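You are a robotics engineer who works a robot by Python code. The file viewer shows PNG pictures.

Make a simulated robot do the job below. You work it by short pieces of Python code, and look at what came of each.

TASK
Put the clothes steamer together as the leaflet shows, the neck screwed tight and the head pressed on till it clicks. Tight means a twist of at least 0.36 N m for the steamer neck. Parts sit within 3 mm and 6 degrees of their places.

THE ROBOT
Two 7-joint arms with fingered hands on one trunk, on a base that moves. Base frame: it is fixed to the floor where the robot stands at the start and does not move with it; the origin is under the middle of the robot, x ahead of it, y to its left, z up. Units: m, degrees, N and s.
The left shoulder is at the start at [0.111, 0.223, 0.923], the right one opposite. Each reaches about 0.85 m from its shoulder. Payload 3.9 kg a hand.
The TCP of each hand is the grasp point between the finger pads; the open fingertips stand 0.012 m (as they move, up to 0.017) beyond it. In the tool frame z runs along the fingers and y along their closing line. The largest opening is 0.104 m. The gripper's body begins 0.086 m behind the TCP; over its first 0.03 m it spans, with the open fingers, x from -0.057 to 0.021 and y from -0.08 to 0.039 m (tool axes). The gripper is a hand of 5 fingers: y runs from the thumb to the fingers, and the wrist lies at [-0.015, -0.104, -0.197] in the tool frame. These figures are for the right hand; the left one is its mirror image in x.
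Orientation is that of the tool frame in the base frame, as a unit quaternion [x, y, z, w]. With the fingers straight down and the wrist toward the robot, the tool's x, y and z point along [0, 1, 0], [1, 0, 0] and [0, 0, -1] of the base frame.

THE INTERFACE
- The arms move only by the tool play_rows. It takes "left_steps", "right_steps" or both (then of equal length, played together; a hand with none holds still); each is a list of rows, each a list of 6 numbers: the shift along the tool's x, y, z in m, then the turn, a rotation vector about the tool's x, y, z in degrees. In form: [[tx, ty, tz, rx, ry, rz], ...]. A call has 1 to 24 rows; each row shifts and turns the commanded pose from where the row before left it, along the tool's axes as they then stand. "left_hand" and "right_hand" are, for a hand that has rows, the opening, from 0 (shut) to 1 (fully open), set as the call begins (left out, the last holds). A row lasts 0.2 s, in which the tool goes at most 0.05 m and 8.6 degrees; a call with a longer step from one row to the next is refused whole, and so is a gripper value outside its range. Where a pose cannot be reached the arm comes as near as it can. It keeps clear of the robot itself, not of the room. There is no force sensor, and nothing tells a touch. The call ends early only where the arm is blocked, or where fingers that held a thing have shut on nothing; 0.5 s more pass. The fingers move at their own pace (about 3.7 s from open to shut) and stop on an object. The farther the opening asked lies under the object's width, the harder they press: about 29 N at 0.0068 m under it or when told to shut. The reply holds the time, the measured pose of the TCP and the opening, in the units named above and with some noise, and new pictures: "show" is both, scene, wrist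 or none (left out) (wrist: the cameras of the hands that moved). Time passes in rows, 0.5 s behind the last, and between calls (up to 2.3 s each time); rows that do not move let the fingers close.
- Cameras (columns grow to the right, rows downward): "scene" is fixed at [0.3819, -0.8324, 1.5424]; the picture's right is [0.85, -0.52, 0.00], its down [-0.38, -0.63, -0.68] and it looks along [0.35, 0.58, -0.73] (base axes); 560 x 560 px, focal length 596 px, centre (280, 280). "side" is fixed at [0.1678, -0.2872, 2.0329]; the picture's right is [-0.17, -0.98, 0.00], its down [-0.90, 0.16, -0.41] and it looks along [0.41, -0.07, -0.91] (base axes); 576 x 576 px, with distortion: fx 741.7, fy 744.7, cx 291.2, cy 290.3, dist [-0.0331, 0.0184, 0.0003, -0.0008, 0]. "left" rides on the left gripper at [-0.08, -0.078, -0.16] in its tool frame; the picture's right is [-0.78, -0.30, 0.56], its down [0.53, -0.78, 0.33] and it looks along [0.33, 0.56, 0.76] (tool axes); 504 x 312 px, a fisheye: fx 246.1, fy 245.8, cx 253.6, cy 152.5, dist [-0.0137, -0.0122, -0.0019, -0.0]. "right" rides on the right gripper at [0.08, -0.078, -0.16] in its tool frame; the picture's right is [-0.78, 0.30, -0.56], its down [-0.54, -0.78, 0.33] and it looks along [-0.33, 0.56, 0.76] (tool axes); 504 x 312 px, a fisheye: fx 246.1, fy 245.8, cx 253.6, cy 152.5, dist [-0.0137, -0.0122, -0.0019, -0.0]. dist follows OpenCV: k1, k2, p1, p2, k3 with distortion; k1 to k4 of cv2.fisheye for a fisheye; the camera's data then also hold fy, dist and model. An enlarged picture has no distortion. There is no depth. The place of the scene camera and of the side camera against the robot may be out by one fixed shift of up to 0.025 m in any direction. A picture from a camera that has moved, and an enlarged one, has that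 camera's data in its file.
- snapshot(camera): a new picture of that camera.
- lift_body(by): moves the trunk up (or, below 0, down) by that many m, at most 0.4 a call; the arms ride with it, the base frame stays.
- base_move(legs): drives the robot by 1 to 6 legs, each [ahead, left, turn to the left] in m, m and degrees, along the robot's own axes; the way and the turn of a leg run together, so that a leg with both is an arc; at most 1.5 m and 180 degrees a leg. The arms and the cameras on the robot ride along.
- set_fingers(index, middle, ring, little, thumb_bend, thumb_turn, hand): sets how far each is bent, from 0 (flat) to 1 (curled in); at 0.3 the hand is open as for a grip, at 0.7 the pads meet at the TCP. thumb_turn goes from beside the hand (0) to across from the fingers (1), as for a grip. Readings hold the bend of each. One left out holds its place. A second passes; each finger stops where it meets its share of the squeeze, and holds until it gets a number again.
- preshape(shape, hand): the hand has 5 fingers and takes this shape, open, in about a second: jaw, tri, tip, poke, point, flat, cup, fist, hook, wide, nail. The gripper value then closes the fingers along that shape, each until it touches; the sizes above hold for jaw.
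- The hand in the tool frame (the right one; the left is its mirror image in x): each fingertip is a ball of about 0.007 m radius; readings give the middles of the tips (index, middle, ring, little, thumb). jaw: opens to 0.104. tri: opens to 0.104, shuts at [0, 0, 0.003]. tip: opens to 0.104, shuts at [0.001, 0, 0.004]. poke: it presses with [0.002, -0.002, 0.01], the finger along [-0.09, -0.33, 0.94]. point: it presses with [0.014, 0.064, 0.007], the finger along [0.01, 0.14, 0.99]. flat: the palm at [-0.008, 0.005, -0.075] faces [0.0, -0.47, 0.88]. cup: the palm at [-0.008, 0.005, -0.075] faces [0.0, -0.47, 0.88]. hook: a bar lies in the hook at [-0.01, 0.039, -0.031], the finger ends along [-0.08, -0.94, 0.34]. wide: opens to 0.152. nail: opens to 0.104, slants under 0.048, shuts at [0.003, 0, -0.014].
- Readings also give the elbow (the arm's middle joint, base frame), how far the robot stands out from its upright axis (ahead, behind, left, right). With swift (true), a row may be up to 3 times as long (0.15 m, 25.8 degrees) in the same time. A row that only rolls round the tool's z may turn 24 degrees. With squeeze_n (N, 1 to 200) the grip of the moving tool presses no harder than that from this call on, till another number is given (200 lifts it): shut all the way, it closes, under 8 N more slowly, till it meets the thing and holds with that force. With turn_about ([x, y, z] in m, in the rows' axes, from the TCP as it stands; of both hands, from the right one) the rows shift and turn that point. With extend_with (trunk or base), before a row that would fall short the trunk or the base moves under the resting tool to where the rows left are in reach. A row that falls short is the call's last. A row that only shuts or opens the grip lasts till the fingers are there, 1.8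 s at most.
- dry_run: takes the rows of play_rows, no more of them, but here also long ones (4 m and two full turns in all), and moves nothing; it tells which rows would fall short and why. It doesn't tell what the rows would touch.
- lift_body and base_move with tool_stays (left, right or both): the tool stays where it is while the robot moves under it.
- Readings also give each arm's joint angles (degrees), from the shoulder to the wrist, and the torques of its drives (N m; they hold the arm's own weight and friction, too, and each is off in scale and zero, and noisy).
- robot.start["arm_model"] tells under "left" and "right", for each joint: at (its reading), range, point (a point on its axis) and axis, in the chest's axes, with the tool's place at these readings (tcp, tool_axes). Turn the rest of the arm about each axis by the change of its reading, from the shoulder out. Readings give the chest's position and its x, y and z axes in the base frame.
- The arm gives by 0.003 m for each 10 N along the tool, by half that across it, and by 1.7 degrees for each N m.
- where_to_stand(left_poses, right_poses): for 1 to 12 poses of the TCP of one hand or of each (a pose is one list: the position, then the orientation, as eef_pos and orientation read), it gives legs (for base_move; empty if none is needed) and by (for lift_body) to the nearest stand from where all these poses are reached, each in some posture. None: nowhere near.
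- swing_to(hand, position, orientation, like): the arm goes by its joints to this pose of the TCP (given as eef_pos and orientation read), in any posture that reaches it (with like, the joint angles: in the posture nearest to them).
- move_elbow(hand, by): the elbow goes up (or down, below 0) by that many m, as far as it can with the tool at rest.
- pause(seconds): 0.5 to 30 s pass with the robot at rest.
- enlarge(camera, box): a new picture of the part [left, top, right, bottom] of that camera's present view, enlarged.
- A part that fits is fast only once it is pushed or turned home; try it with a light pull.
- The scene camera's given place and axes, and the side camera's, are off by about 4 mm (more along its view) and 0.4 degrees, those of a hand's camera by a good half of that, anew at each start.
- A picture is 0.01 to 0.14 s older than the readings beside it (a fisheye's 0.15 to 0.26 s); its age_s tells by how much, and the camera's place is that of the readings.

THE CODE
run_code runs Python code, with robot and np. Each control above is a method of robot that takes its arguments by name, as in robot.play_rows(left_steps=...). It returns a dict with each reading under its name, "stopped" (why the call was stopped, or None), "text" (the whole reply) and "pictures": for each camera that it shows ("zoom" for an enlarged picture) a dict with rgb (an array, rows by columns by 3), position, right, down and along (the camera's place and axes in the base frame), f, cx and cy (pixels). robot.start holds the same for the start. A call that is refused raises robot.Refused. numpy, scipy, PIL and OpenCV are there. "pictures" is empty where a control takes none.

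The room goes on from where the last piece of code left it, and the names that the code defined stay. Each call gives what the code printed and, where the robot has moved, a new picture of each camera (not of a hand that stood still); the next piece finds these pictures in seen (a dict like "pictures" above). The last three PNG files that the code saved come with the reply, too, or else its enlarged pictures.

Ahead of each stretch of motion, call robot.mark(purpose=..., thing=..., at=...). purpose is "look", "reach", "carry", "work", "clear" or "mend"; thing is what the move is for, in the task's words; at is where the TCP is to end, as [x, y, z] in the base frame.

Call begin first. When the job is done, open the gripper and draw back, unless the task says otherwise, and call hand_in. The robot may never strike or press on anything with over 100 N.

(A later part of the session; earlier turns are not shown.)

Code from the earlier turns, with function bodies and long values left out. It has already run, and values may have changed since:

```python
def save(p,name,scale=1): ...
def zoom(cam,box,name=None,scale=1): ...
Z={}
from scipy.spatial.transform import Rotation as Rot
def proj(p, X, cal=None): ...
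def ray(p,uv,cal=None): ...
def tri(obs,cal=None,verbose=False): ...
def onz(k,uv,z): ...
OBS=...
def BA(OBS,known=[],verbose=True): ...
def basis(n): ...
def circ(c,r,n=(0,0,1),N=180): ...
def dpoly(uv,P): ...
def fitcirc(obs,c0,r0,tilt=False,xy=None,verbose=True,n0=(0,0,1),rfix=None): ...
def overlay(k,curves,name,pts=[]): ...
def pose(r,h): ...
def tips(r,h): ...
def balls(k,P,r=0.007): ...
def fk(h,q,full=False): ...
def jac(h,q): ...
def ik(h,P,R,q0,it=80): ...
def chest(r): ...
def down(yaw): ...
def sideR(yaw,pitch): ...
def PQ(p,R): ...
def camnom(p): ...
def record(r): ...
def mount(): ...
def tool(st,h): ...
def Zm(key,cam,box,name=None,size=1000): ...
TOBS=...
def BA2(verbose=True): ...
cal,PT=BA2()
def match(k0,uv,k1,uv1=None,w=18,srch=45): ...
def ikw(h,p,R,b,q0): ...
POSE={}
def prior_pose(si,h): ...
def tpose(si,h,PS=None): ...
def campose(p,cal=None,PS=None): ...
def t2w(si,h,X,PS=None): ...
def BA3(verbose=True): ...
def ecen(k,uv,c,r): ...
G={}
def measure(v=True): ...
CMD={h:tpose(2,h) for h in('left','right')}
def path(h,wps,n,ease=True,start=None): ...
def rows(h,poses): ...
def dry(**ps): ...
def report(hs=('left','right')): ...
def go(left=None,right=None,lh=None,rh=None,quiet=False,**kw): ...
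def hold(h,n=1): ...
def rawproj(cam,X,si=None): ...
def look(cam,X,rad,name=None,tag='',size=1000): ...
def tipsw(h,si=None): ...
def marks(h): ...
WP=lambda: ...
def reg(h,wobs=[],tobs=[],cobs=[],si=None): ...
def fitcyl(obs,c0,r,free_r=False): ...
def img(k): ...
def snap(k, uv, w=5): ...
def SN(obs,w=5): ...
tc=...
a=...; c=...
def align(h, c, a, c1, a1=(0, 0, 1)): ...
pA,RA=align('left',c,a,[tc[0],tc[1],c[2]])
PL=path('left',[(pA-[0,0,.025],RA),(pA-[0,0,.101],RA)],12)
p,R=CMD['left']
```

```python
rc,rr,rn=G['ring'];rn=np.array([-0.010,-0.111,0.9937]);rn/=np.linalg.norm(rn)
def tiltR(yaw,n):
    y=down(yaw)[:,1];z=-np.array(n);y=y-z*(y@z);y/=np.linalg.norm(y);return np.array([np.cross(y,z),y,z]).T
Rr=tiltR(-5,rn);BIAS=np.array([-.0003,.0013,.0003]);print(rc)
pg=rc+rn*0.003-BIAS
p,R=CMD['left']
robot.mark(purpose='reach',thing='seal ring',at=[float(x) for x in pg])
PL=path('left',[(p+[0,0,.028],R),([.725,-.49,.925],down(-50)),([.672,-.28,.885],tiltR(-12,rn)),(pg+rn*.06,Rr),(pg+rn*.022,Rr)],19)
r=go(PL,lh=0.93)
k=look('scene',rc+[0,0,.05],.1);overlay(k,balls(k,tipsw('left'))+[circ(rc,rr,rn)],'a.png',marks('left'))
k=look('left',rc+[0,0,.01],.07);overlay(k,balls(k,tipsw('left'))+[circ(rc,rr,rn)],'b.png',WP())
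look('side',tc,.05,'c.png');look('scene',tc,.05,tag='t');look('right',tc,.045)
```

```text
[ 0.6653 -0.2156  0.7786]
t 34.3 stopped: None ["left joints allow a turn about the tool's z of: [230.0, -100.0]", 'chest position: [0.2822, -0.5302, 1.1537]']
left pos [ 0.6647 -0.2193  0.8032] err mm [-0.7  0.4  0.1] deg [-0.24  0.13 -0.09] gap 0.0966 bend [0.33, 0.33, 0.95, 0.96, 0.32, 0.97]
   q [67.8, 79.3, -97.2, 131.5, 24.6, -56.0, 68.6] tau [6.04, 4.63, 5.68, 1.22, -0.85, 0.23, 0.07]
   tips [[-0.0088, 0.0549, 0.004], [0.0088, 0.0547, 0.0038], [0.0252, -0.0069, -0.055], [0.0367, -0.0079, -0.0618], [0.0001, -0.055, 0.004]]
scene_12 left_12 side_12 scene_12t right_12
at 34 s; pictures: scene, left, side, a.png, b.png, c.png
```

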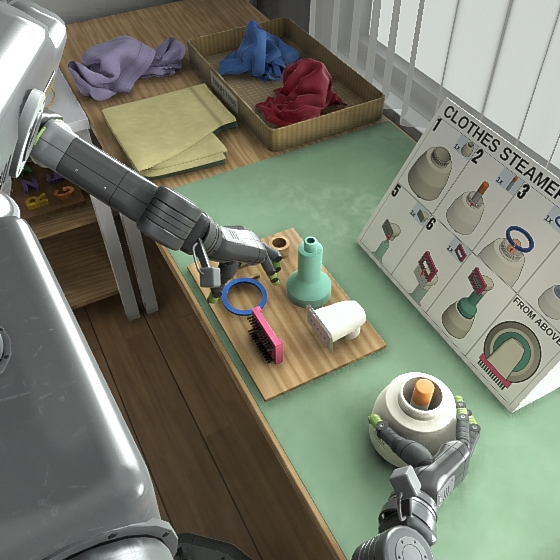

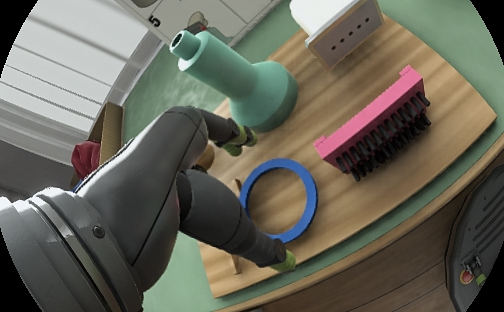

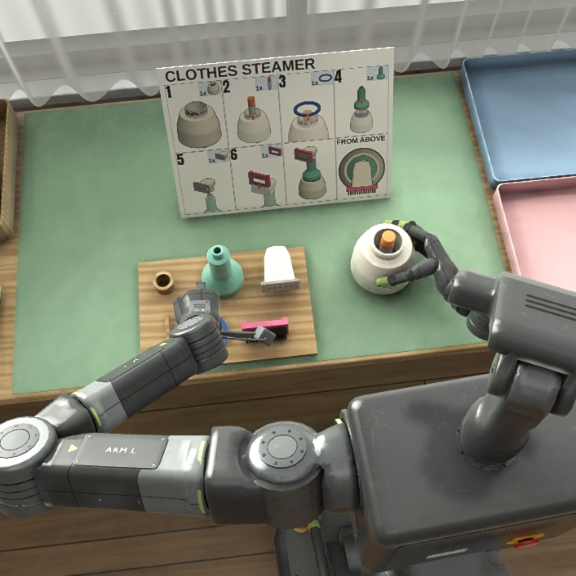

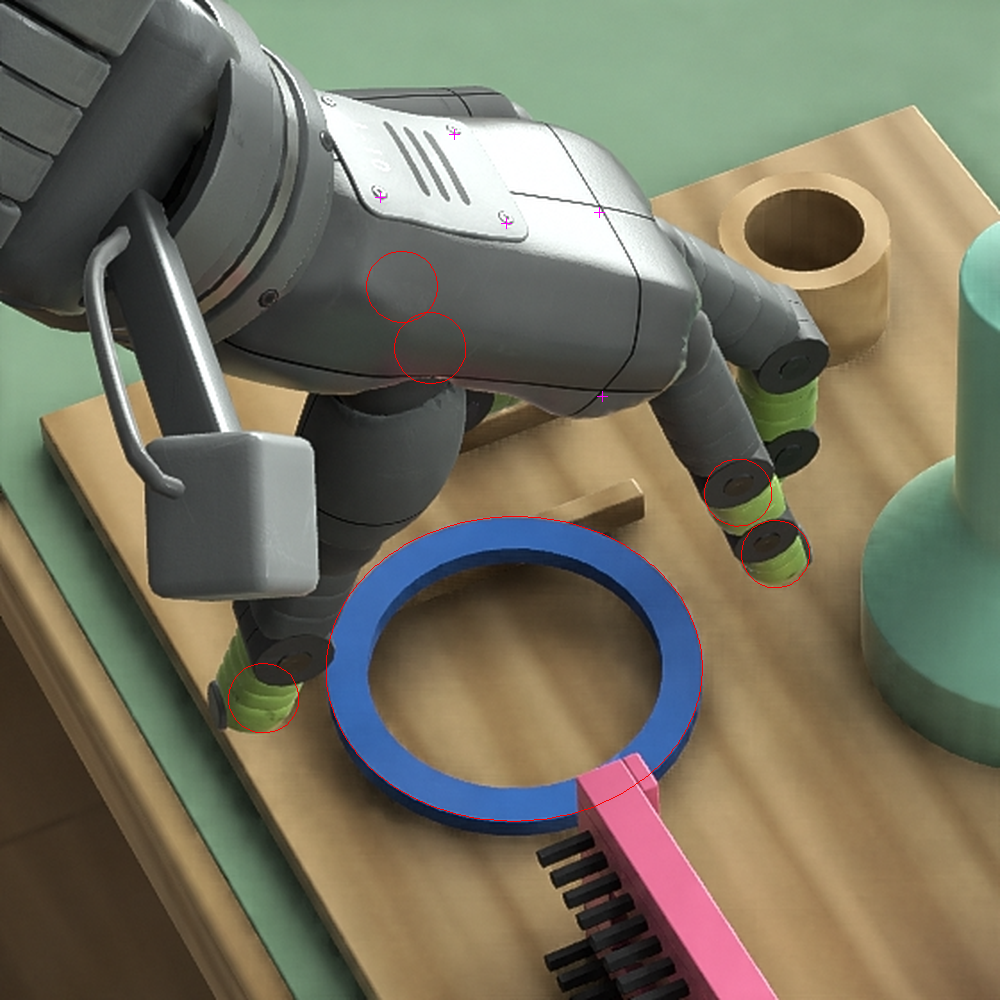

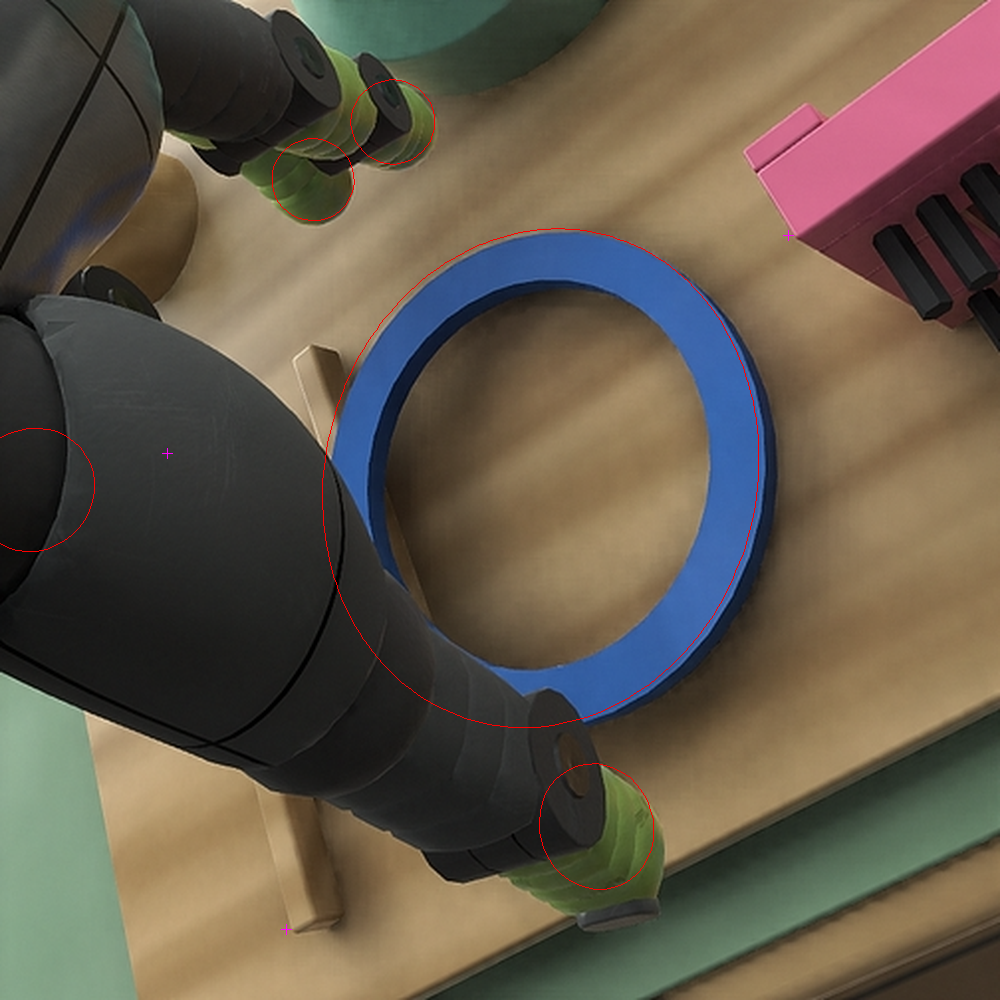

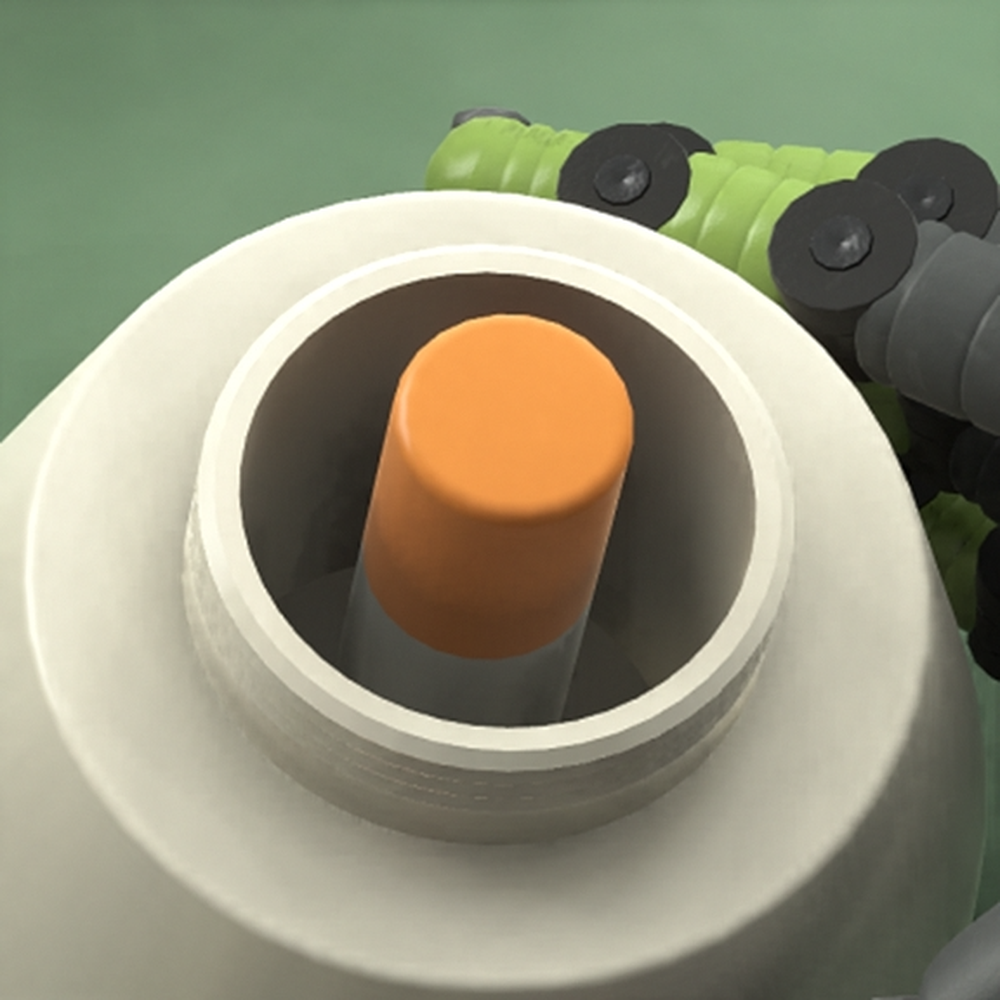

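```python
for n,uv in dict(sI=(506,217),sL=(454,129),sI2=(379,192),xT=(599,207),xS=(603,391)).items(): TOBS[n].append(('left','scene_12',uv))
TOBS['xS'].append(('left','left_12',(104,58)))
OBS['brL'].append(('left_12',(797,237)));OBS['railN'].append(('left_12',(294,933)))
BA3(False);measure(False);rc,rr,_=G['ring']
p,R=POSE[(12,'left')];print(p,1000*(p-CMD['left'][0]),'ring in tool',R.T@(rc-p),'board',PT['bNL'][2],PT['bFR'][2],rc)
def autocirc(ks,c,r,n=(0,0,1),w=6,N=36,**kw):
    # refit a circle on edges found near its projection; outliers are dropped
    obs={}
    for k in ks:
        P=proj(Z[k],circ(c,r,n,N))[:-1];obs[k]=[snap(k,u,w) for u in P if 12<u[0]<988 and 12<u[1]<988]
    for th in(3,1.8,1.5):
        c,r,n=fitcirc(obs,c,r,verbose=False,n0=n,**kw)
        obs={k:[u for u in v if abs(dpoly(u,proj(Z[k],circ(c,r,n))))<th] for k,v in obs.items()}
    print({k:len(v) for k,v in obs.items()},end=' ');return fitcirc(obs,c,r,n0=n,**kw)
tc,_,_=autocirc(['side_12','scene_12t'],tc,.0259)
autocirc(['side_12','scene_12t'],tc,.0259,tilt=True)
fitcirc(SN({'side_12':[(512,314),(634,425),(420,352),(600,350)],'scene_11':[(467,481),(545,548),(420,495),(520,500)]}),tc+[0,0,.016],.012)
```

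```text
scene dt [-12.3709   1.5306   1.8494] dr [ 0.1988 -0.2751  0.017 ]
side dt [-12.4571  -2.4518   7.2403] dr [ 0.099  -0.3709 -0.1815]
left dt [-0.5498  2.8126 -0.3641] dr [0.1581 0.0715 0.143 ]
right dt [ 0.4159 -0.0094 -4.3186] dr [ 0.1764 -0.1021 -0.0919]
[ 0.6649 -0.2188  0.8041] [-0.3917  0.8298  0.9671] ring in tool [0.0005 0.0001 0.0258] board 0.7688367306714745 0.7686954506214853 [ 0.6653 -0.2156  0.7785]
{'side_12': 36, 'scene_12t': 36} c [ 0.7478 -0.5612  0.8691] r 0.0259 n [0. 0. 1.] rms 0.3
{'side_12': 36, 'scene_12t': 36} c [ 0.7479 -0.5612  0.8691] r 0.0259 n [-0.0013 -0.0012  1.    ] rms 0.2
c [ 0.7484 -0.5611  0.8848] r 0.0118 n [0. 0. 1.] rms 0.4
at 34 s; pictures: none, as the robot has not moved
```

```python
p,R=CMD['left']
r=go(path('left',[(p+R@np.array([.0005,.0003,.023]),R)],5),lh=0.85,quiet=True)
r=go(hold('left',2),lh=0.62,squeeze_n=8)
k=look('scene',rc+[0,0,.02],.07);overlay(k,balls(k,tipsw('left'))+[circ(rc,rr,rn)],'a.png',marks('left'))
k=look('left',rc+[0,0,.0],.06);overlay(k,balls(k,tipsw('left'))+[circ(rc,rr,rn)],'b.png',WP())
```

```text
t 37.1 stopped: None ["left joints allow a turn about the tool's z of: [30.0, -110.0]", 'chest position: [0.2818, -0.5303, 1.1537]']
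left pos [ 0.6664 -0.2166  0.7811] err mm [0.5 0.1 0.8] deg [-0.39 -0.18 -0.15] gap 0.0713 bend [0.42, 0.42, 0.99, 1.0, 0.43, 0.99]
   q [64.8, 77.7, -98.0, 128.7, 20.2, -53.8, 71.2] tau [4.95, 6.16, 4.57, 1.63, -0.28, 0.11, -0.03]
   tips [[-0.0093, 0.044, 0.0043], [0.0084, 0.0433, 0.0037], [0.0254, -0.0058, -0.0611], [0.0352, -0.0076, -0.0669], [0.0004, -0.0418, 0.0027]]
scene_14 left_14
at 37 s; pictures: scene, left, side, a.png, b.png
```

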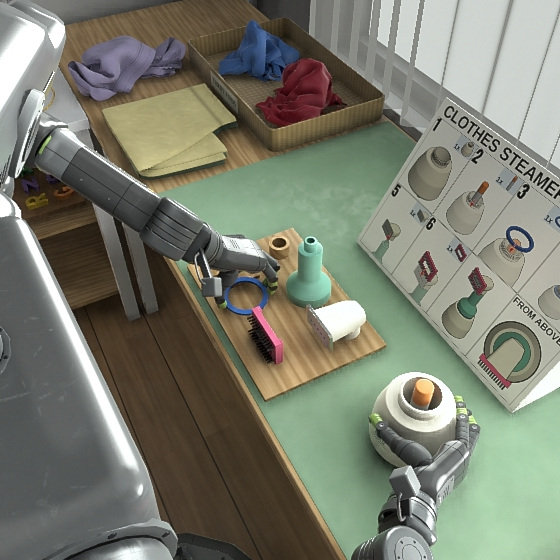

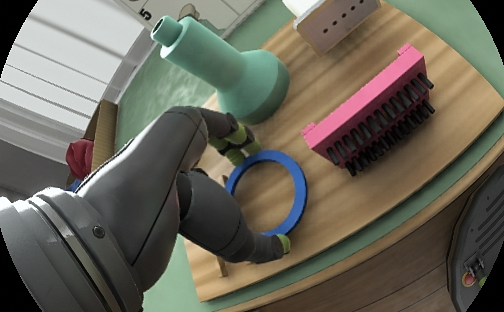

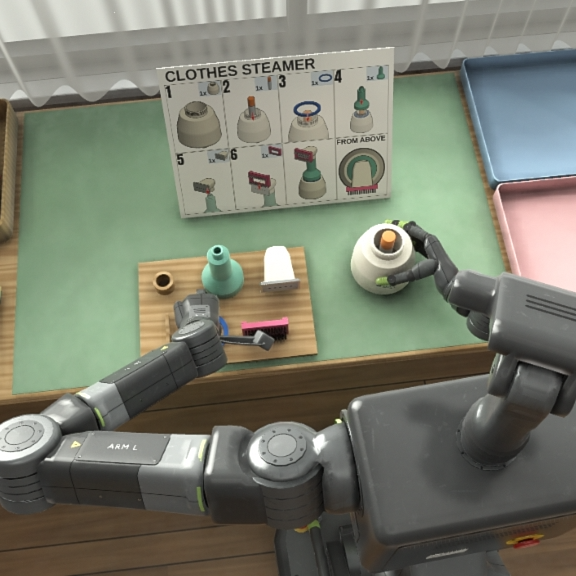

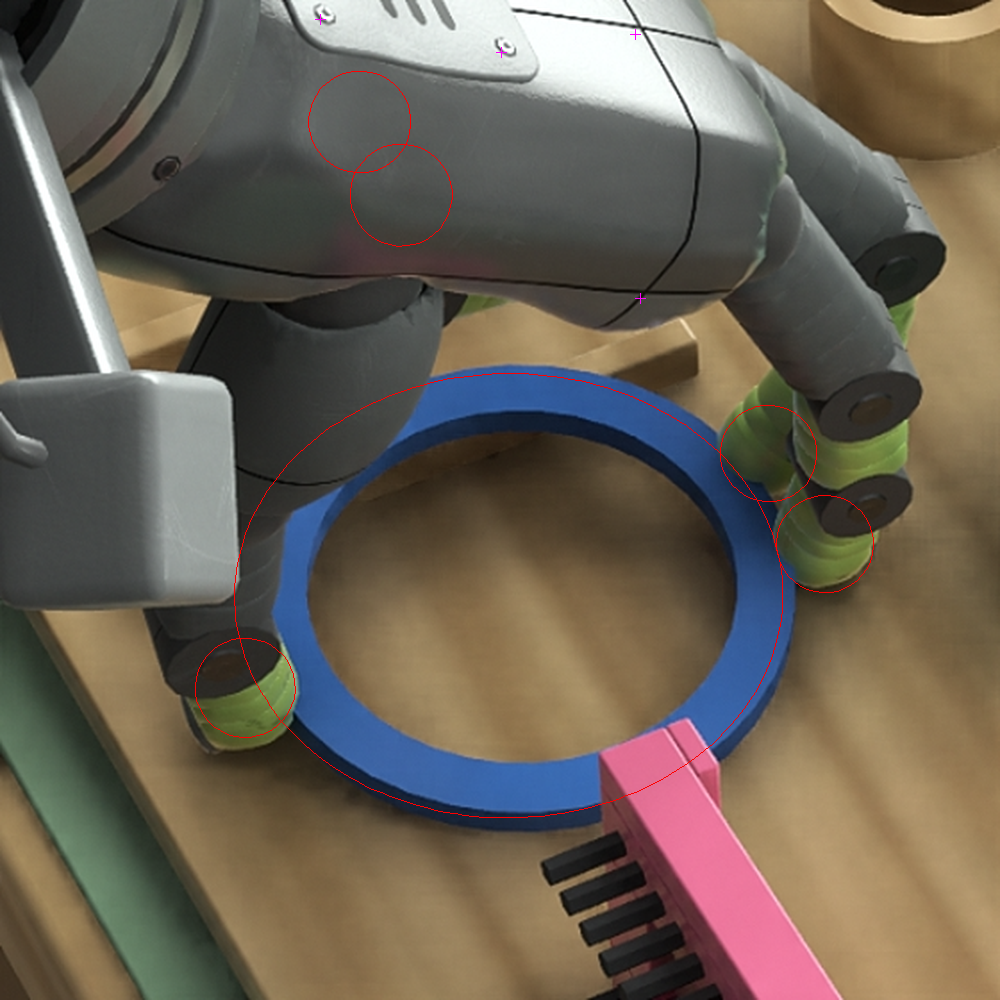

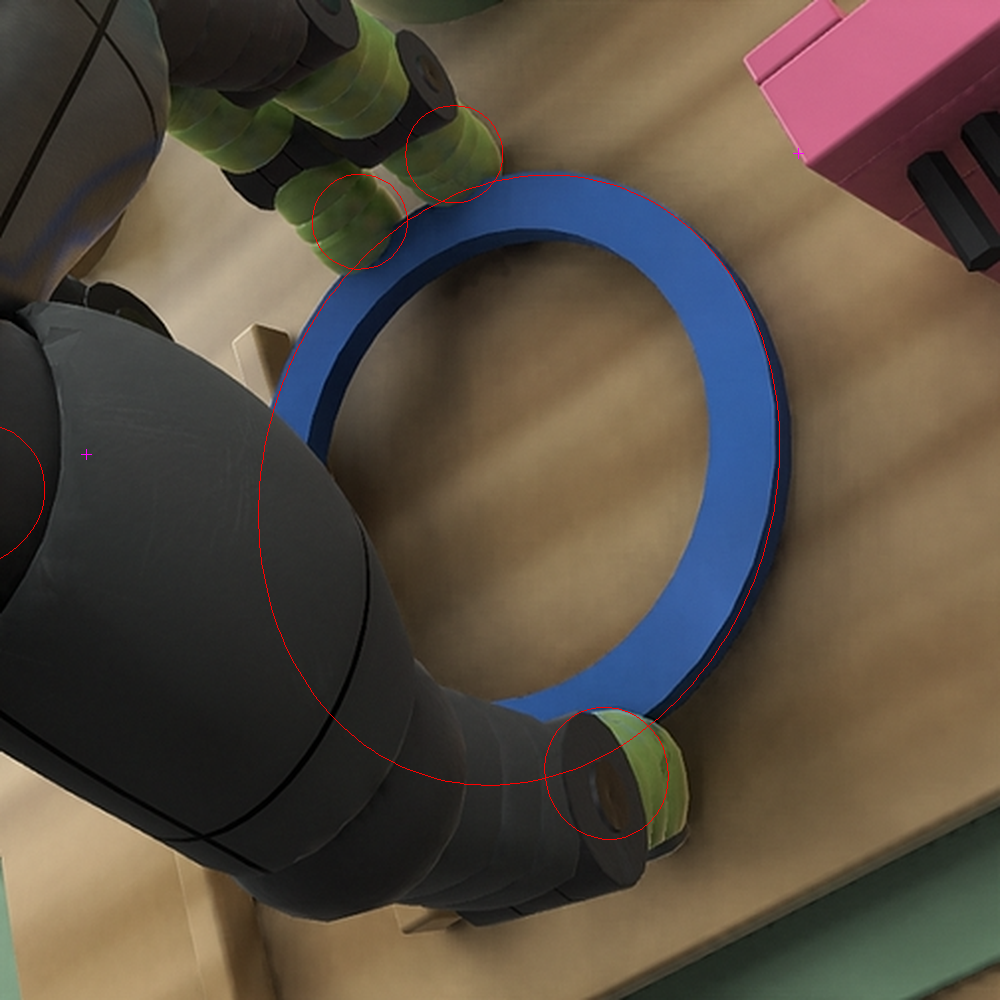

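```python
p,R=CMD['left']
robot.mark(purpose='carry',thing='seal ring onto the tank',at=[float(tc[0]),float(tc[1]),0.863])
r=go(path('left',[(p+[0,0,.035],tiltR(-6,(rn+[0,0,1])/np.linalg.norm(rn+[0,0,1])))],5))
q=CMD['left'][0]
k=look('scene',q+[0,0,.02],.07,'a.png');k=look('left',q,.06,'b.png')
```

```text
t 38.4 stopped: None ["left joints allow a turn about the tool's z of: [220.0, -110.0]", 'chest position: [0.282, -0.5301, 1.1537]']
left pos [ 0.6664 -0.2165  0.8159] err mm [0.5 0.1 0.6] deg [-0.09  0.09 -0.22] gap 0.0713 bend [0.42, 0.43, 1.0, 1.0, 0.43, 0.99]
   q [68.4, 82.1, -95.2, 131.2, 30.1, -51.5, 64.5] tau [6.77, 5.73, 6.01, 1.31, -0.54, 0.31, -0.01]
   tips [[-0.0086, 0.043, 0.0038], [0.0084, 0.0433, 0.0037], [0.0256, -0.0042, -0.0661], [0.0364, -0.0065, -0.0699], [-0.0001, -0.0434, 0.003]]
scene_15 left_15
at 38 s; pictures: scene, left, side, a.png, b.png
```

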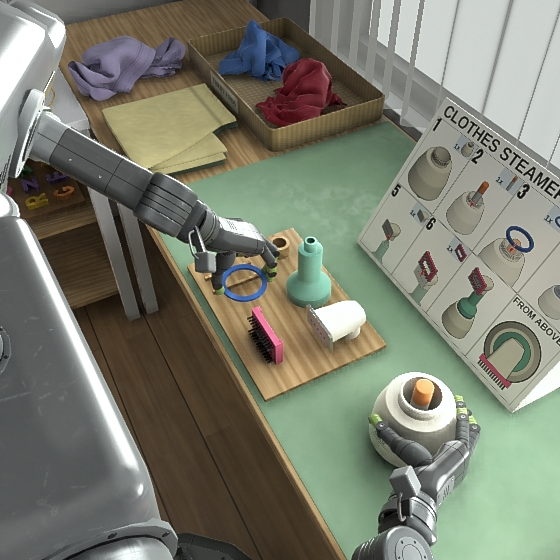

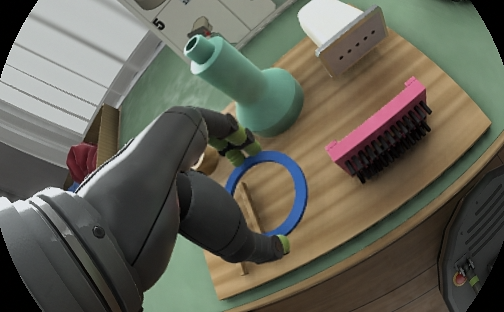

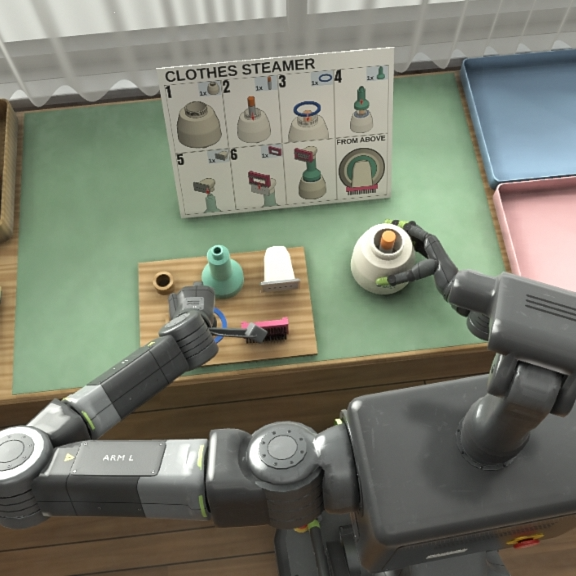

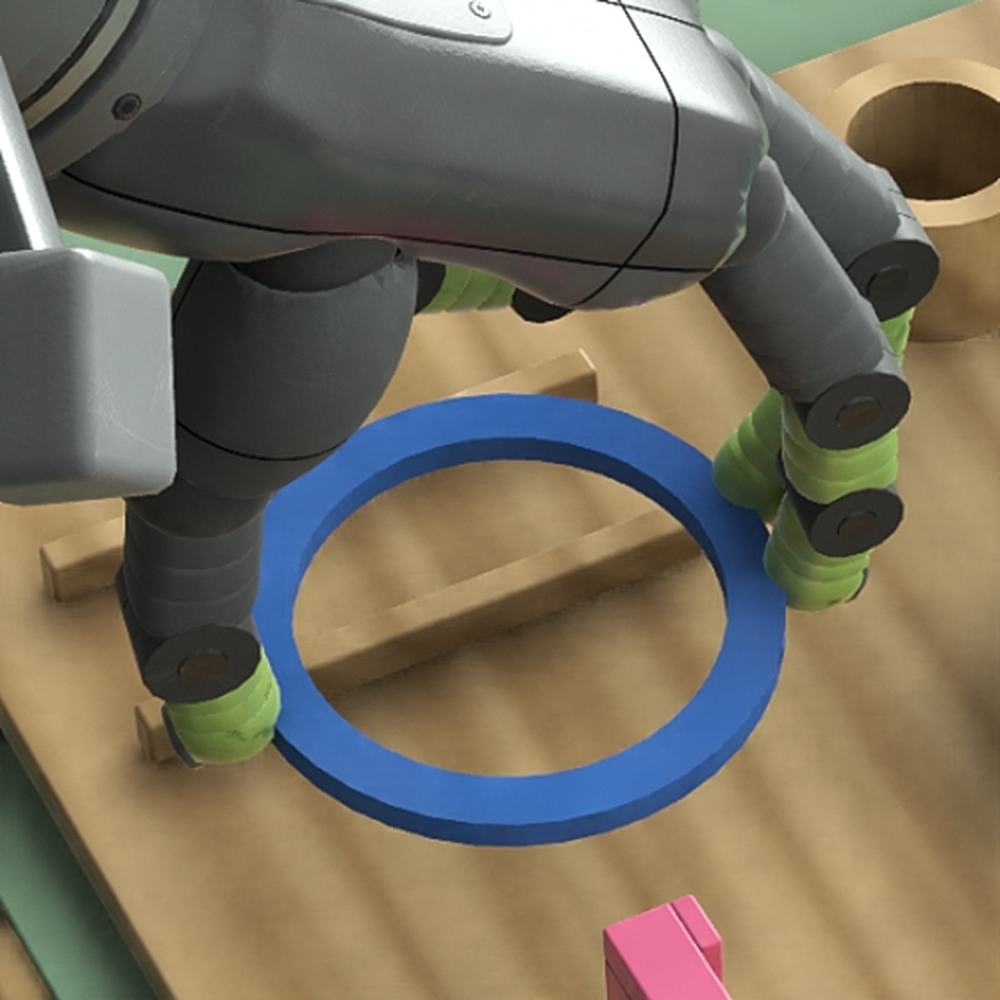

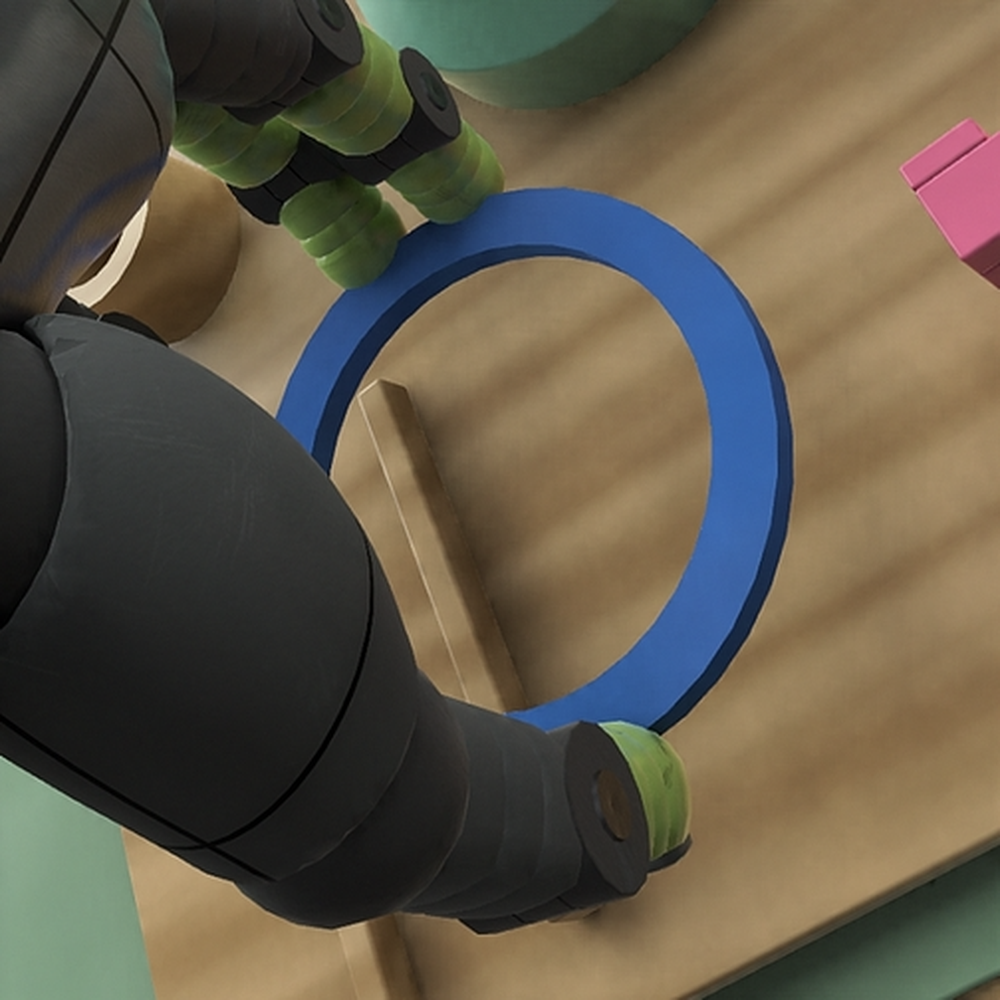

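```python
reg('left',wobs=[('left_15',(962,261),PT['brL'])],tobs=[('scene_15',(623,266),'xS'),('scene_15',(481,9),'sI')])
c,r_,n=fitcirc(SN({'scene_15':[(510,393),(510,776+47),(785,620),(640,421),(380,420),(360,790),(680,785)],'left_15':[(545,187),(778,450),(680,238),(310,345),(740,605)]},3),CMD['left'][0],.039,tilt=True)
c2,r2,n2=fitcirc(SN({'scene_15':[(510,776),(727,610),(293,625),(370,738),(660,728),(510,437)],'left_15':[(711,450),(665,625),(560,700),(530,244),(690,350)]},3),CMD['left'][0],.0305,tilt=True)
p,R=CMD['left'];cT=R.T@((c+c2)/2-p);nT=R.T@(n+n2)/2;print(cT,nT)
def place(cT,aT,c1,yaw):
    R=down(yaw);a=R@aT;a/=np.linalg.norm(a);v=np.cross(a,[0,0,1]);R=Rot.from_rotvec(v/max(1e-9,np.linalg.norm(v))*np.arccos(a[2])).as_matrix()@R
    return np.array(c1)-R@cT,R
pA,RA=place(cT,nT,[tc[0],tc[1],.882],-45)
PL=path('left',[([.667,-.235,.872],down(-10)),([.69,-.36,.915],down(-25)),(pA+[0,0.004,.032],RA),(pA,RA)],20)
dry(left=PL+[(pA-[0,0,.024],RA)])
```

```text
left reg [ 0.666  -0.2169  0.8163] vs cmd mm [ 0.1 -0.3  1. ] deg [-0.08  0.15 -0.25] res [ 0.9  0.9 -0.3  0.7 -0.8  0.4]
c [ 0.6664 -0.2153  0.8124] r 0.0389 n [ 0.0027 -0.091   0.9959] rms 1.1
c [ 0.6661 -0.2155  0.8128] r 0.0306 n [-0.0094 -0.0808  0.9967] rms 2.3
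[0.0011 0.0003 0.0027] [-0.03    0.0048 -0.9995]
left_steps 21 max step 0.0363 3.11
every row is in reach
left fingertips at the last pose, as now bent (base frame): [[0.771, -0.597, 0.858], [0.783, -0.585, 0.858], [0.763, -0.538, 0.927], [0.77, -0.528, 0.93], [0.716, -0.53, 0.858]]
at 38 s; pictures: scene, side
```

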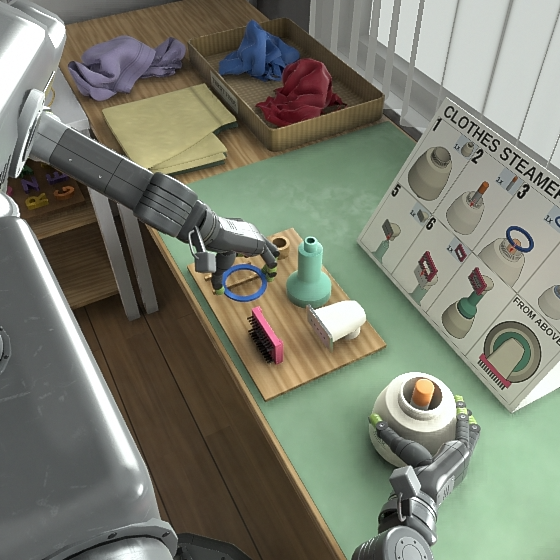

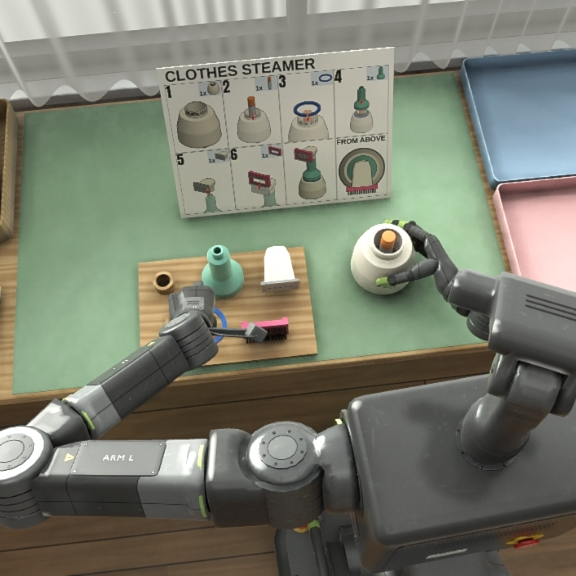

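```python
pA=pA-[0,.001,0]
PL=path('left',[([.665,-.235,.872],down(-10)),([.688,-.36,.915],down(-25)),(pA+[0,0.004,.032],RA),(pA,RA)],20)
r=go(PL)
q=tc+[0,0,.01]
look('scene',q+[0,0,.01],.06,'a.png');look('left',q,.055,'b.png');look('right',q,.055,'c.png');look('side',q,.06)
```

```text
t 43.4 stopped: None ["left joints allow a turn about the tool's z of: [180.0, -140.0]", 'chest position: [0.2822, -0.5311, 1.1546]']
left pos [ 0.747  -0.5619  0.8855] err mm [0.1 0.9 0.7] deg [ 0.   -0.09 -0.04] gap 0.0711 bend [0.42, 0.42, 1.0, 1.0, 0.43, 1.0]
   q [81.6, 27.0, -89.0, 107.4, 56.0, -58.5, 42.6] tau [14.79, -0.18, 7.56, 0.86, -0.43, 0.52, 0.01]
   tips [[-0.0086, 0.043, 0.0038], [0.0078, 0.0433, 0.0035], [0.0256, -0.0042, -0.0661], [0.0364, -0.0065, -0.0699], [0.0018, -0.0429, 0.0019]]
scene_16 left_16 right_16 side_16
at 43 s; pictures: scene, left, side, a.png, b.png, c.png
```

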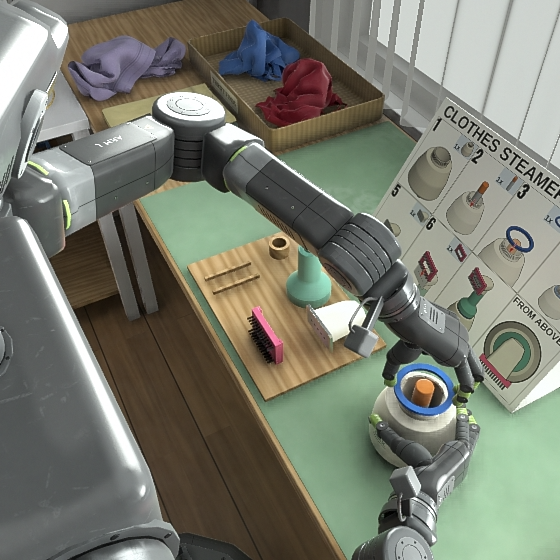

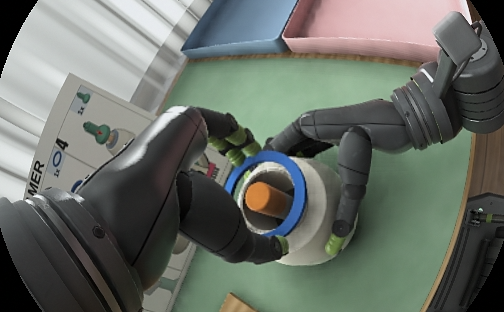

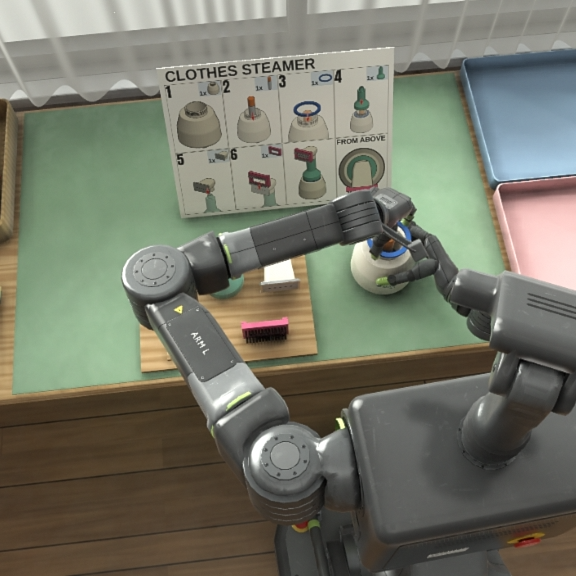

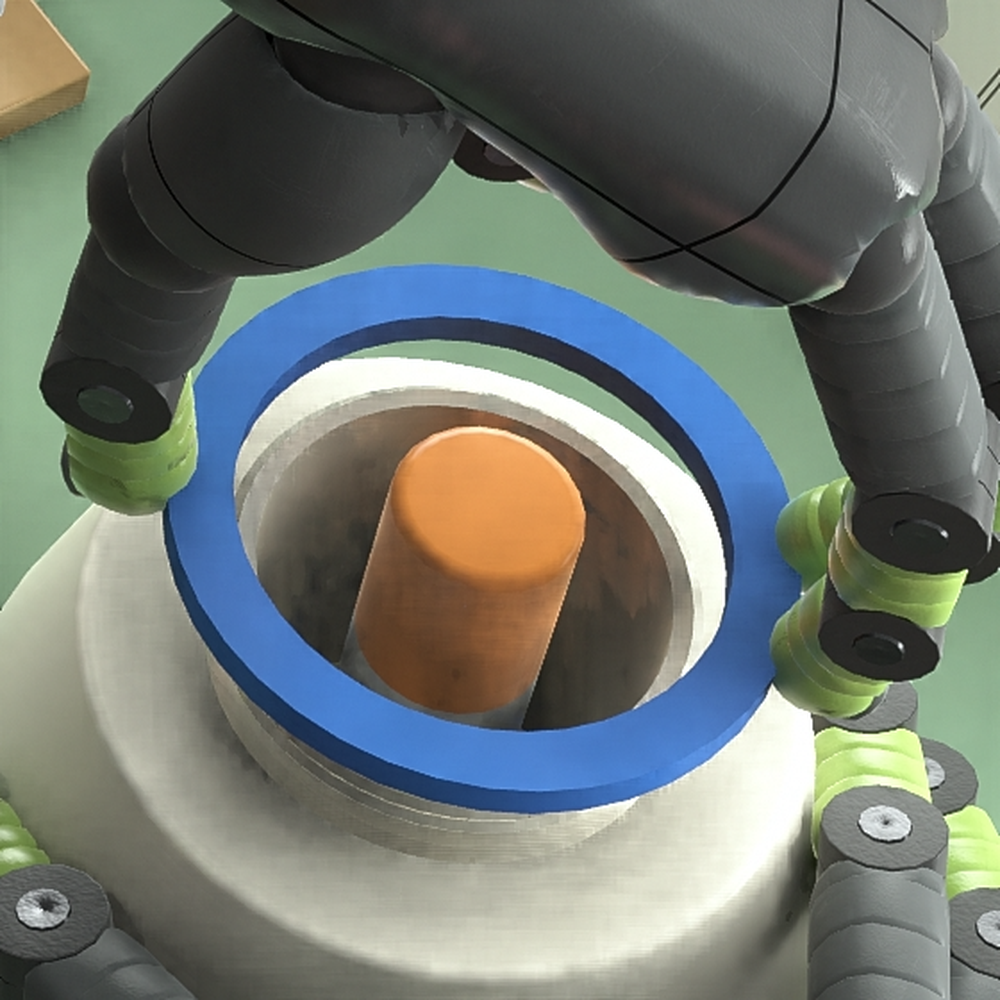

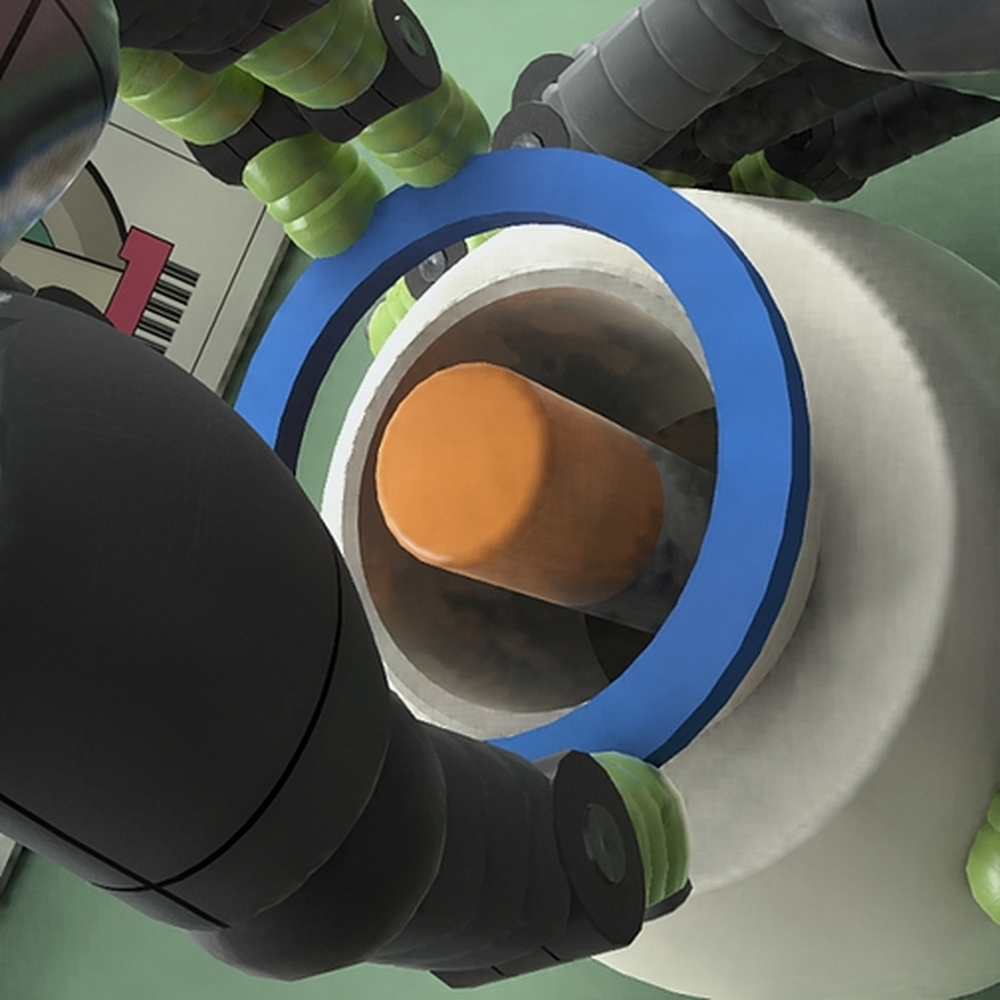

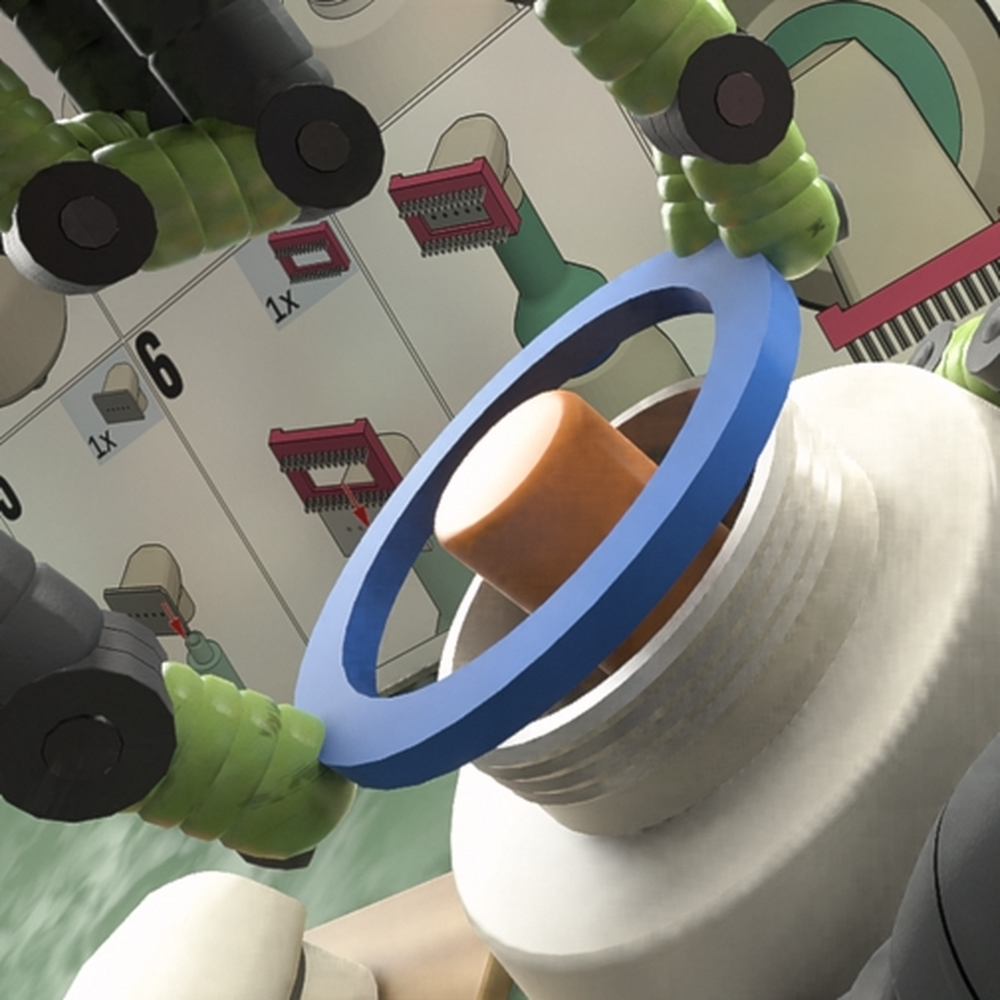

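```python
MC=circ(tc,.0259)
reg('left',tobs=[('scene_16',(685,248),'xS')],cobs=[('left_16',SN({'left_16':[(359,510),(545,288),(440,335),(660,328),(400,655),(520,712),(570,708)]},3)['left_16'],MC)])
reg('right',cobs=[('right_16',SN({'right_16':[(453,660),(465,615),(640,410),(690,388),(745,500),(700,578),(640,650),(570,705)]},3)['right_16'],MC)])
print([round(dpoly(snap('scene_16',u,3),proj(Z['scene_16'],MC)),1) for u in[(425,405),(672,610),(285,470),(610,475)]])
oin=SN({'scene_16':[(234,490),(435,316),(734,555),(530,730),(320,650),(660,695),(290,370),(620,375)],'left_16':[(718,430),(665,620),(560,720),(525,211),(690,320),(350,297)],'right_16':[(343,660),(385,698),(716,320),(675,287),(570,575),(660,465),(480,655)]},3)
oout=SN({'scene_16':[(430,265),(280,303),(600,303),(735,420),(530,791),(300,712),(680,757)],'left_16':[(545,147),(793,440),(690,205),(270,330),(750,605)],'right_16':[(296,700),(400,485),(550,325),(640,263),(771,310),(610,590),(440,730)]},3)
c,_,n=fitcirc(oin,tc+[0,0,.013],.0305,tilt=True);c2,_,n2=fitcirc(oout,tc+[0,0,.013],.039,tilt=True)
for ks in(['scene_16','left_16'],['scene_16','right_16'],['left_16','right_16']): fitcirc({k:oin[k] for k in ks},c,.0305,tilt=True)
print(c-tc,c2-tc)
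```

```text
left reg [ 0.7465 -0.563   0.887 ] vs cmd mm [-0.5 -0.3  2.2] deg [-0.06 -0.06 -0.04] res [ 0.4  1.5 -0.5  1.4  0.8 -1.5  0.4  0.3  1.1]
right reg [ 0.7481 -0.5624  0.8226] vs cmd mm [ 1.2 -0.8  2.9] deg [ 0.04 -0.29 -0.02] res [ 0.  -0.  -0.   0.2 -0.2 -0.3  0.2  0.3]
[np.float64(0.7), np.float64(0.3), np.float64(0.5), np.float64(1.0)]
c [ 0.7479 -0.5615  0.8829] r 0.0308 n [0.0181 0.01   0.9998] rms 1.9
c [ 0.7481 -0.5615  0.8827] r 0.0391 n [0.0188 0.0159 0.9997] rms 3.2
c [ 0.7472 -0.5616  0.8841] r 0.0307 n [0.0237 0.0149 0.9996] rms 0.5
c [ 0.7484 -0.561   0.8823] r 0.0308 n [0.025  0.0177 0.9995] rms 1.1
c [ 0.7479 -0.5618  0.8827] r 0.0308 n [0.022  0.0196 0.9996] rms 0.5
[ 0.0001 -0.0003  0.0138] [ 0.0003 -0.0003  0.0136]
at 43 s; pictures: none, as the robot has not moved
```

```python
pA,RA=align('left',np.array([.7479,-.5615,.883]),[.022,.016,1],[tc[0],tc[1],.883])
r=go(path('left',[(pA-[0,0,.007],RA),(pA-[0,0,.023],RA)],8))
q=tc
look('scene',q+[0,0,.01],.06,'a.png');look('left',q,.055,'b.png');look('right',q,.055,'c.png')
```

```text
t 45.3 stopped: None ["left joints allow a turn about the tool's z of: [190.0, -140.0]", 'chest position: [0.2819, -0.5309, 1.1546]']
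left pos [ 0.7472 -0.5619  0.8633] err mm [0.3 0.6 1.6] deg [ 0.23 -0.11 -0.06] gap 0.0709 bend [0.42, 0.43, 1.0, 1.0, 0.43, 0.99]
   q [79.3, 26.3, -90.4, 106.9, 51.4, -57.9, 43.6] tau [13.11, -1.3, 6.44, 0.79, -0.46, 0.45, 0.03]
   tips [[-0.0086, 0.043, 0.0038], [0.0098, 0.0419, 0.0041], [0.0256, -0.0042, -0.0661], [0.0364, -0.0065, -0.0699], [-0.0012, -0.0429, 0.003]]
scene_17 left_17 right_17
at 45 s; pictures: scene, left, side, a.png, b.png, c.png
```

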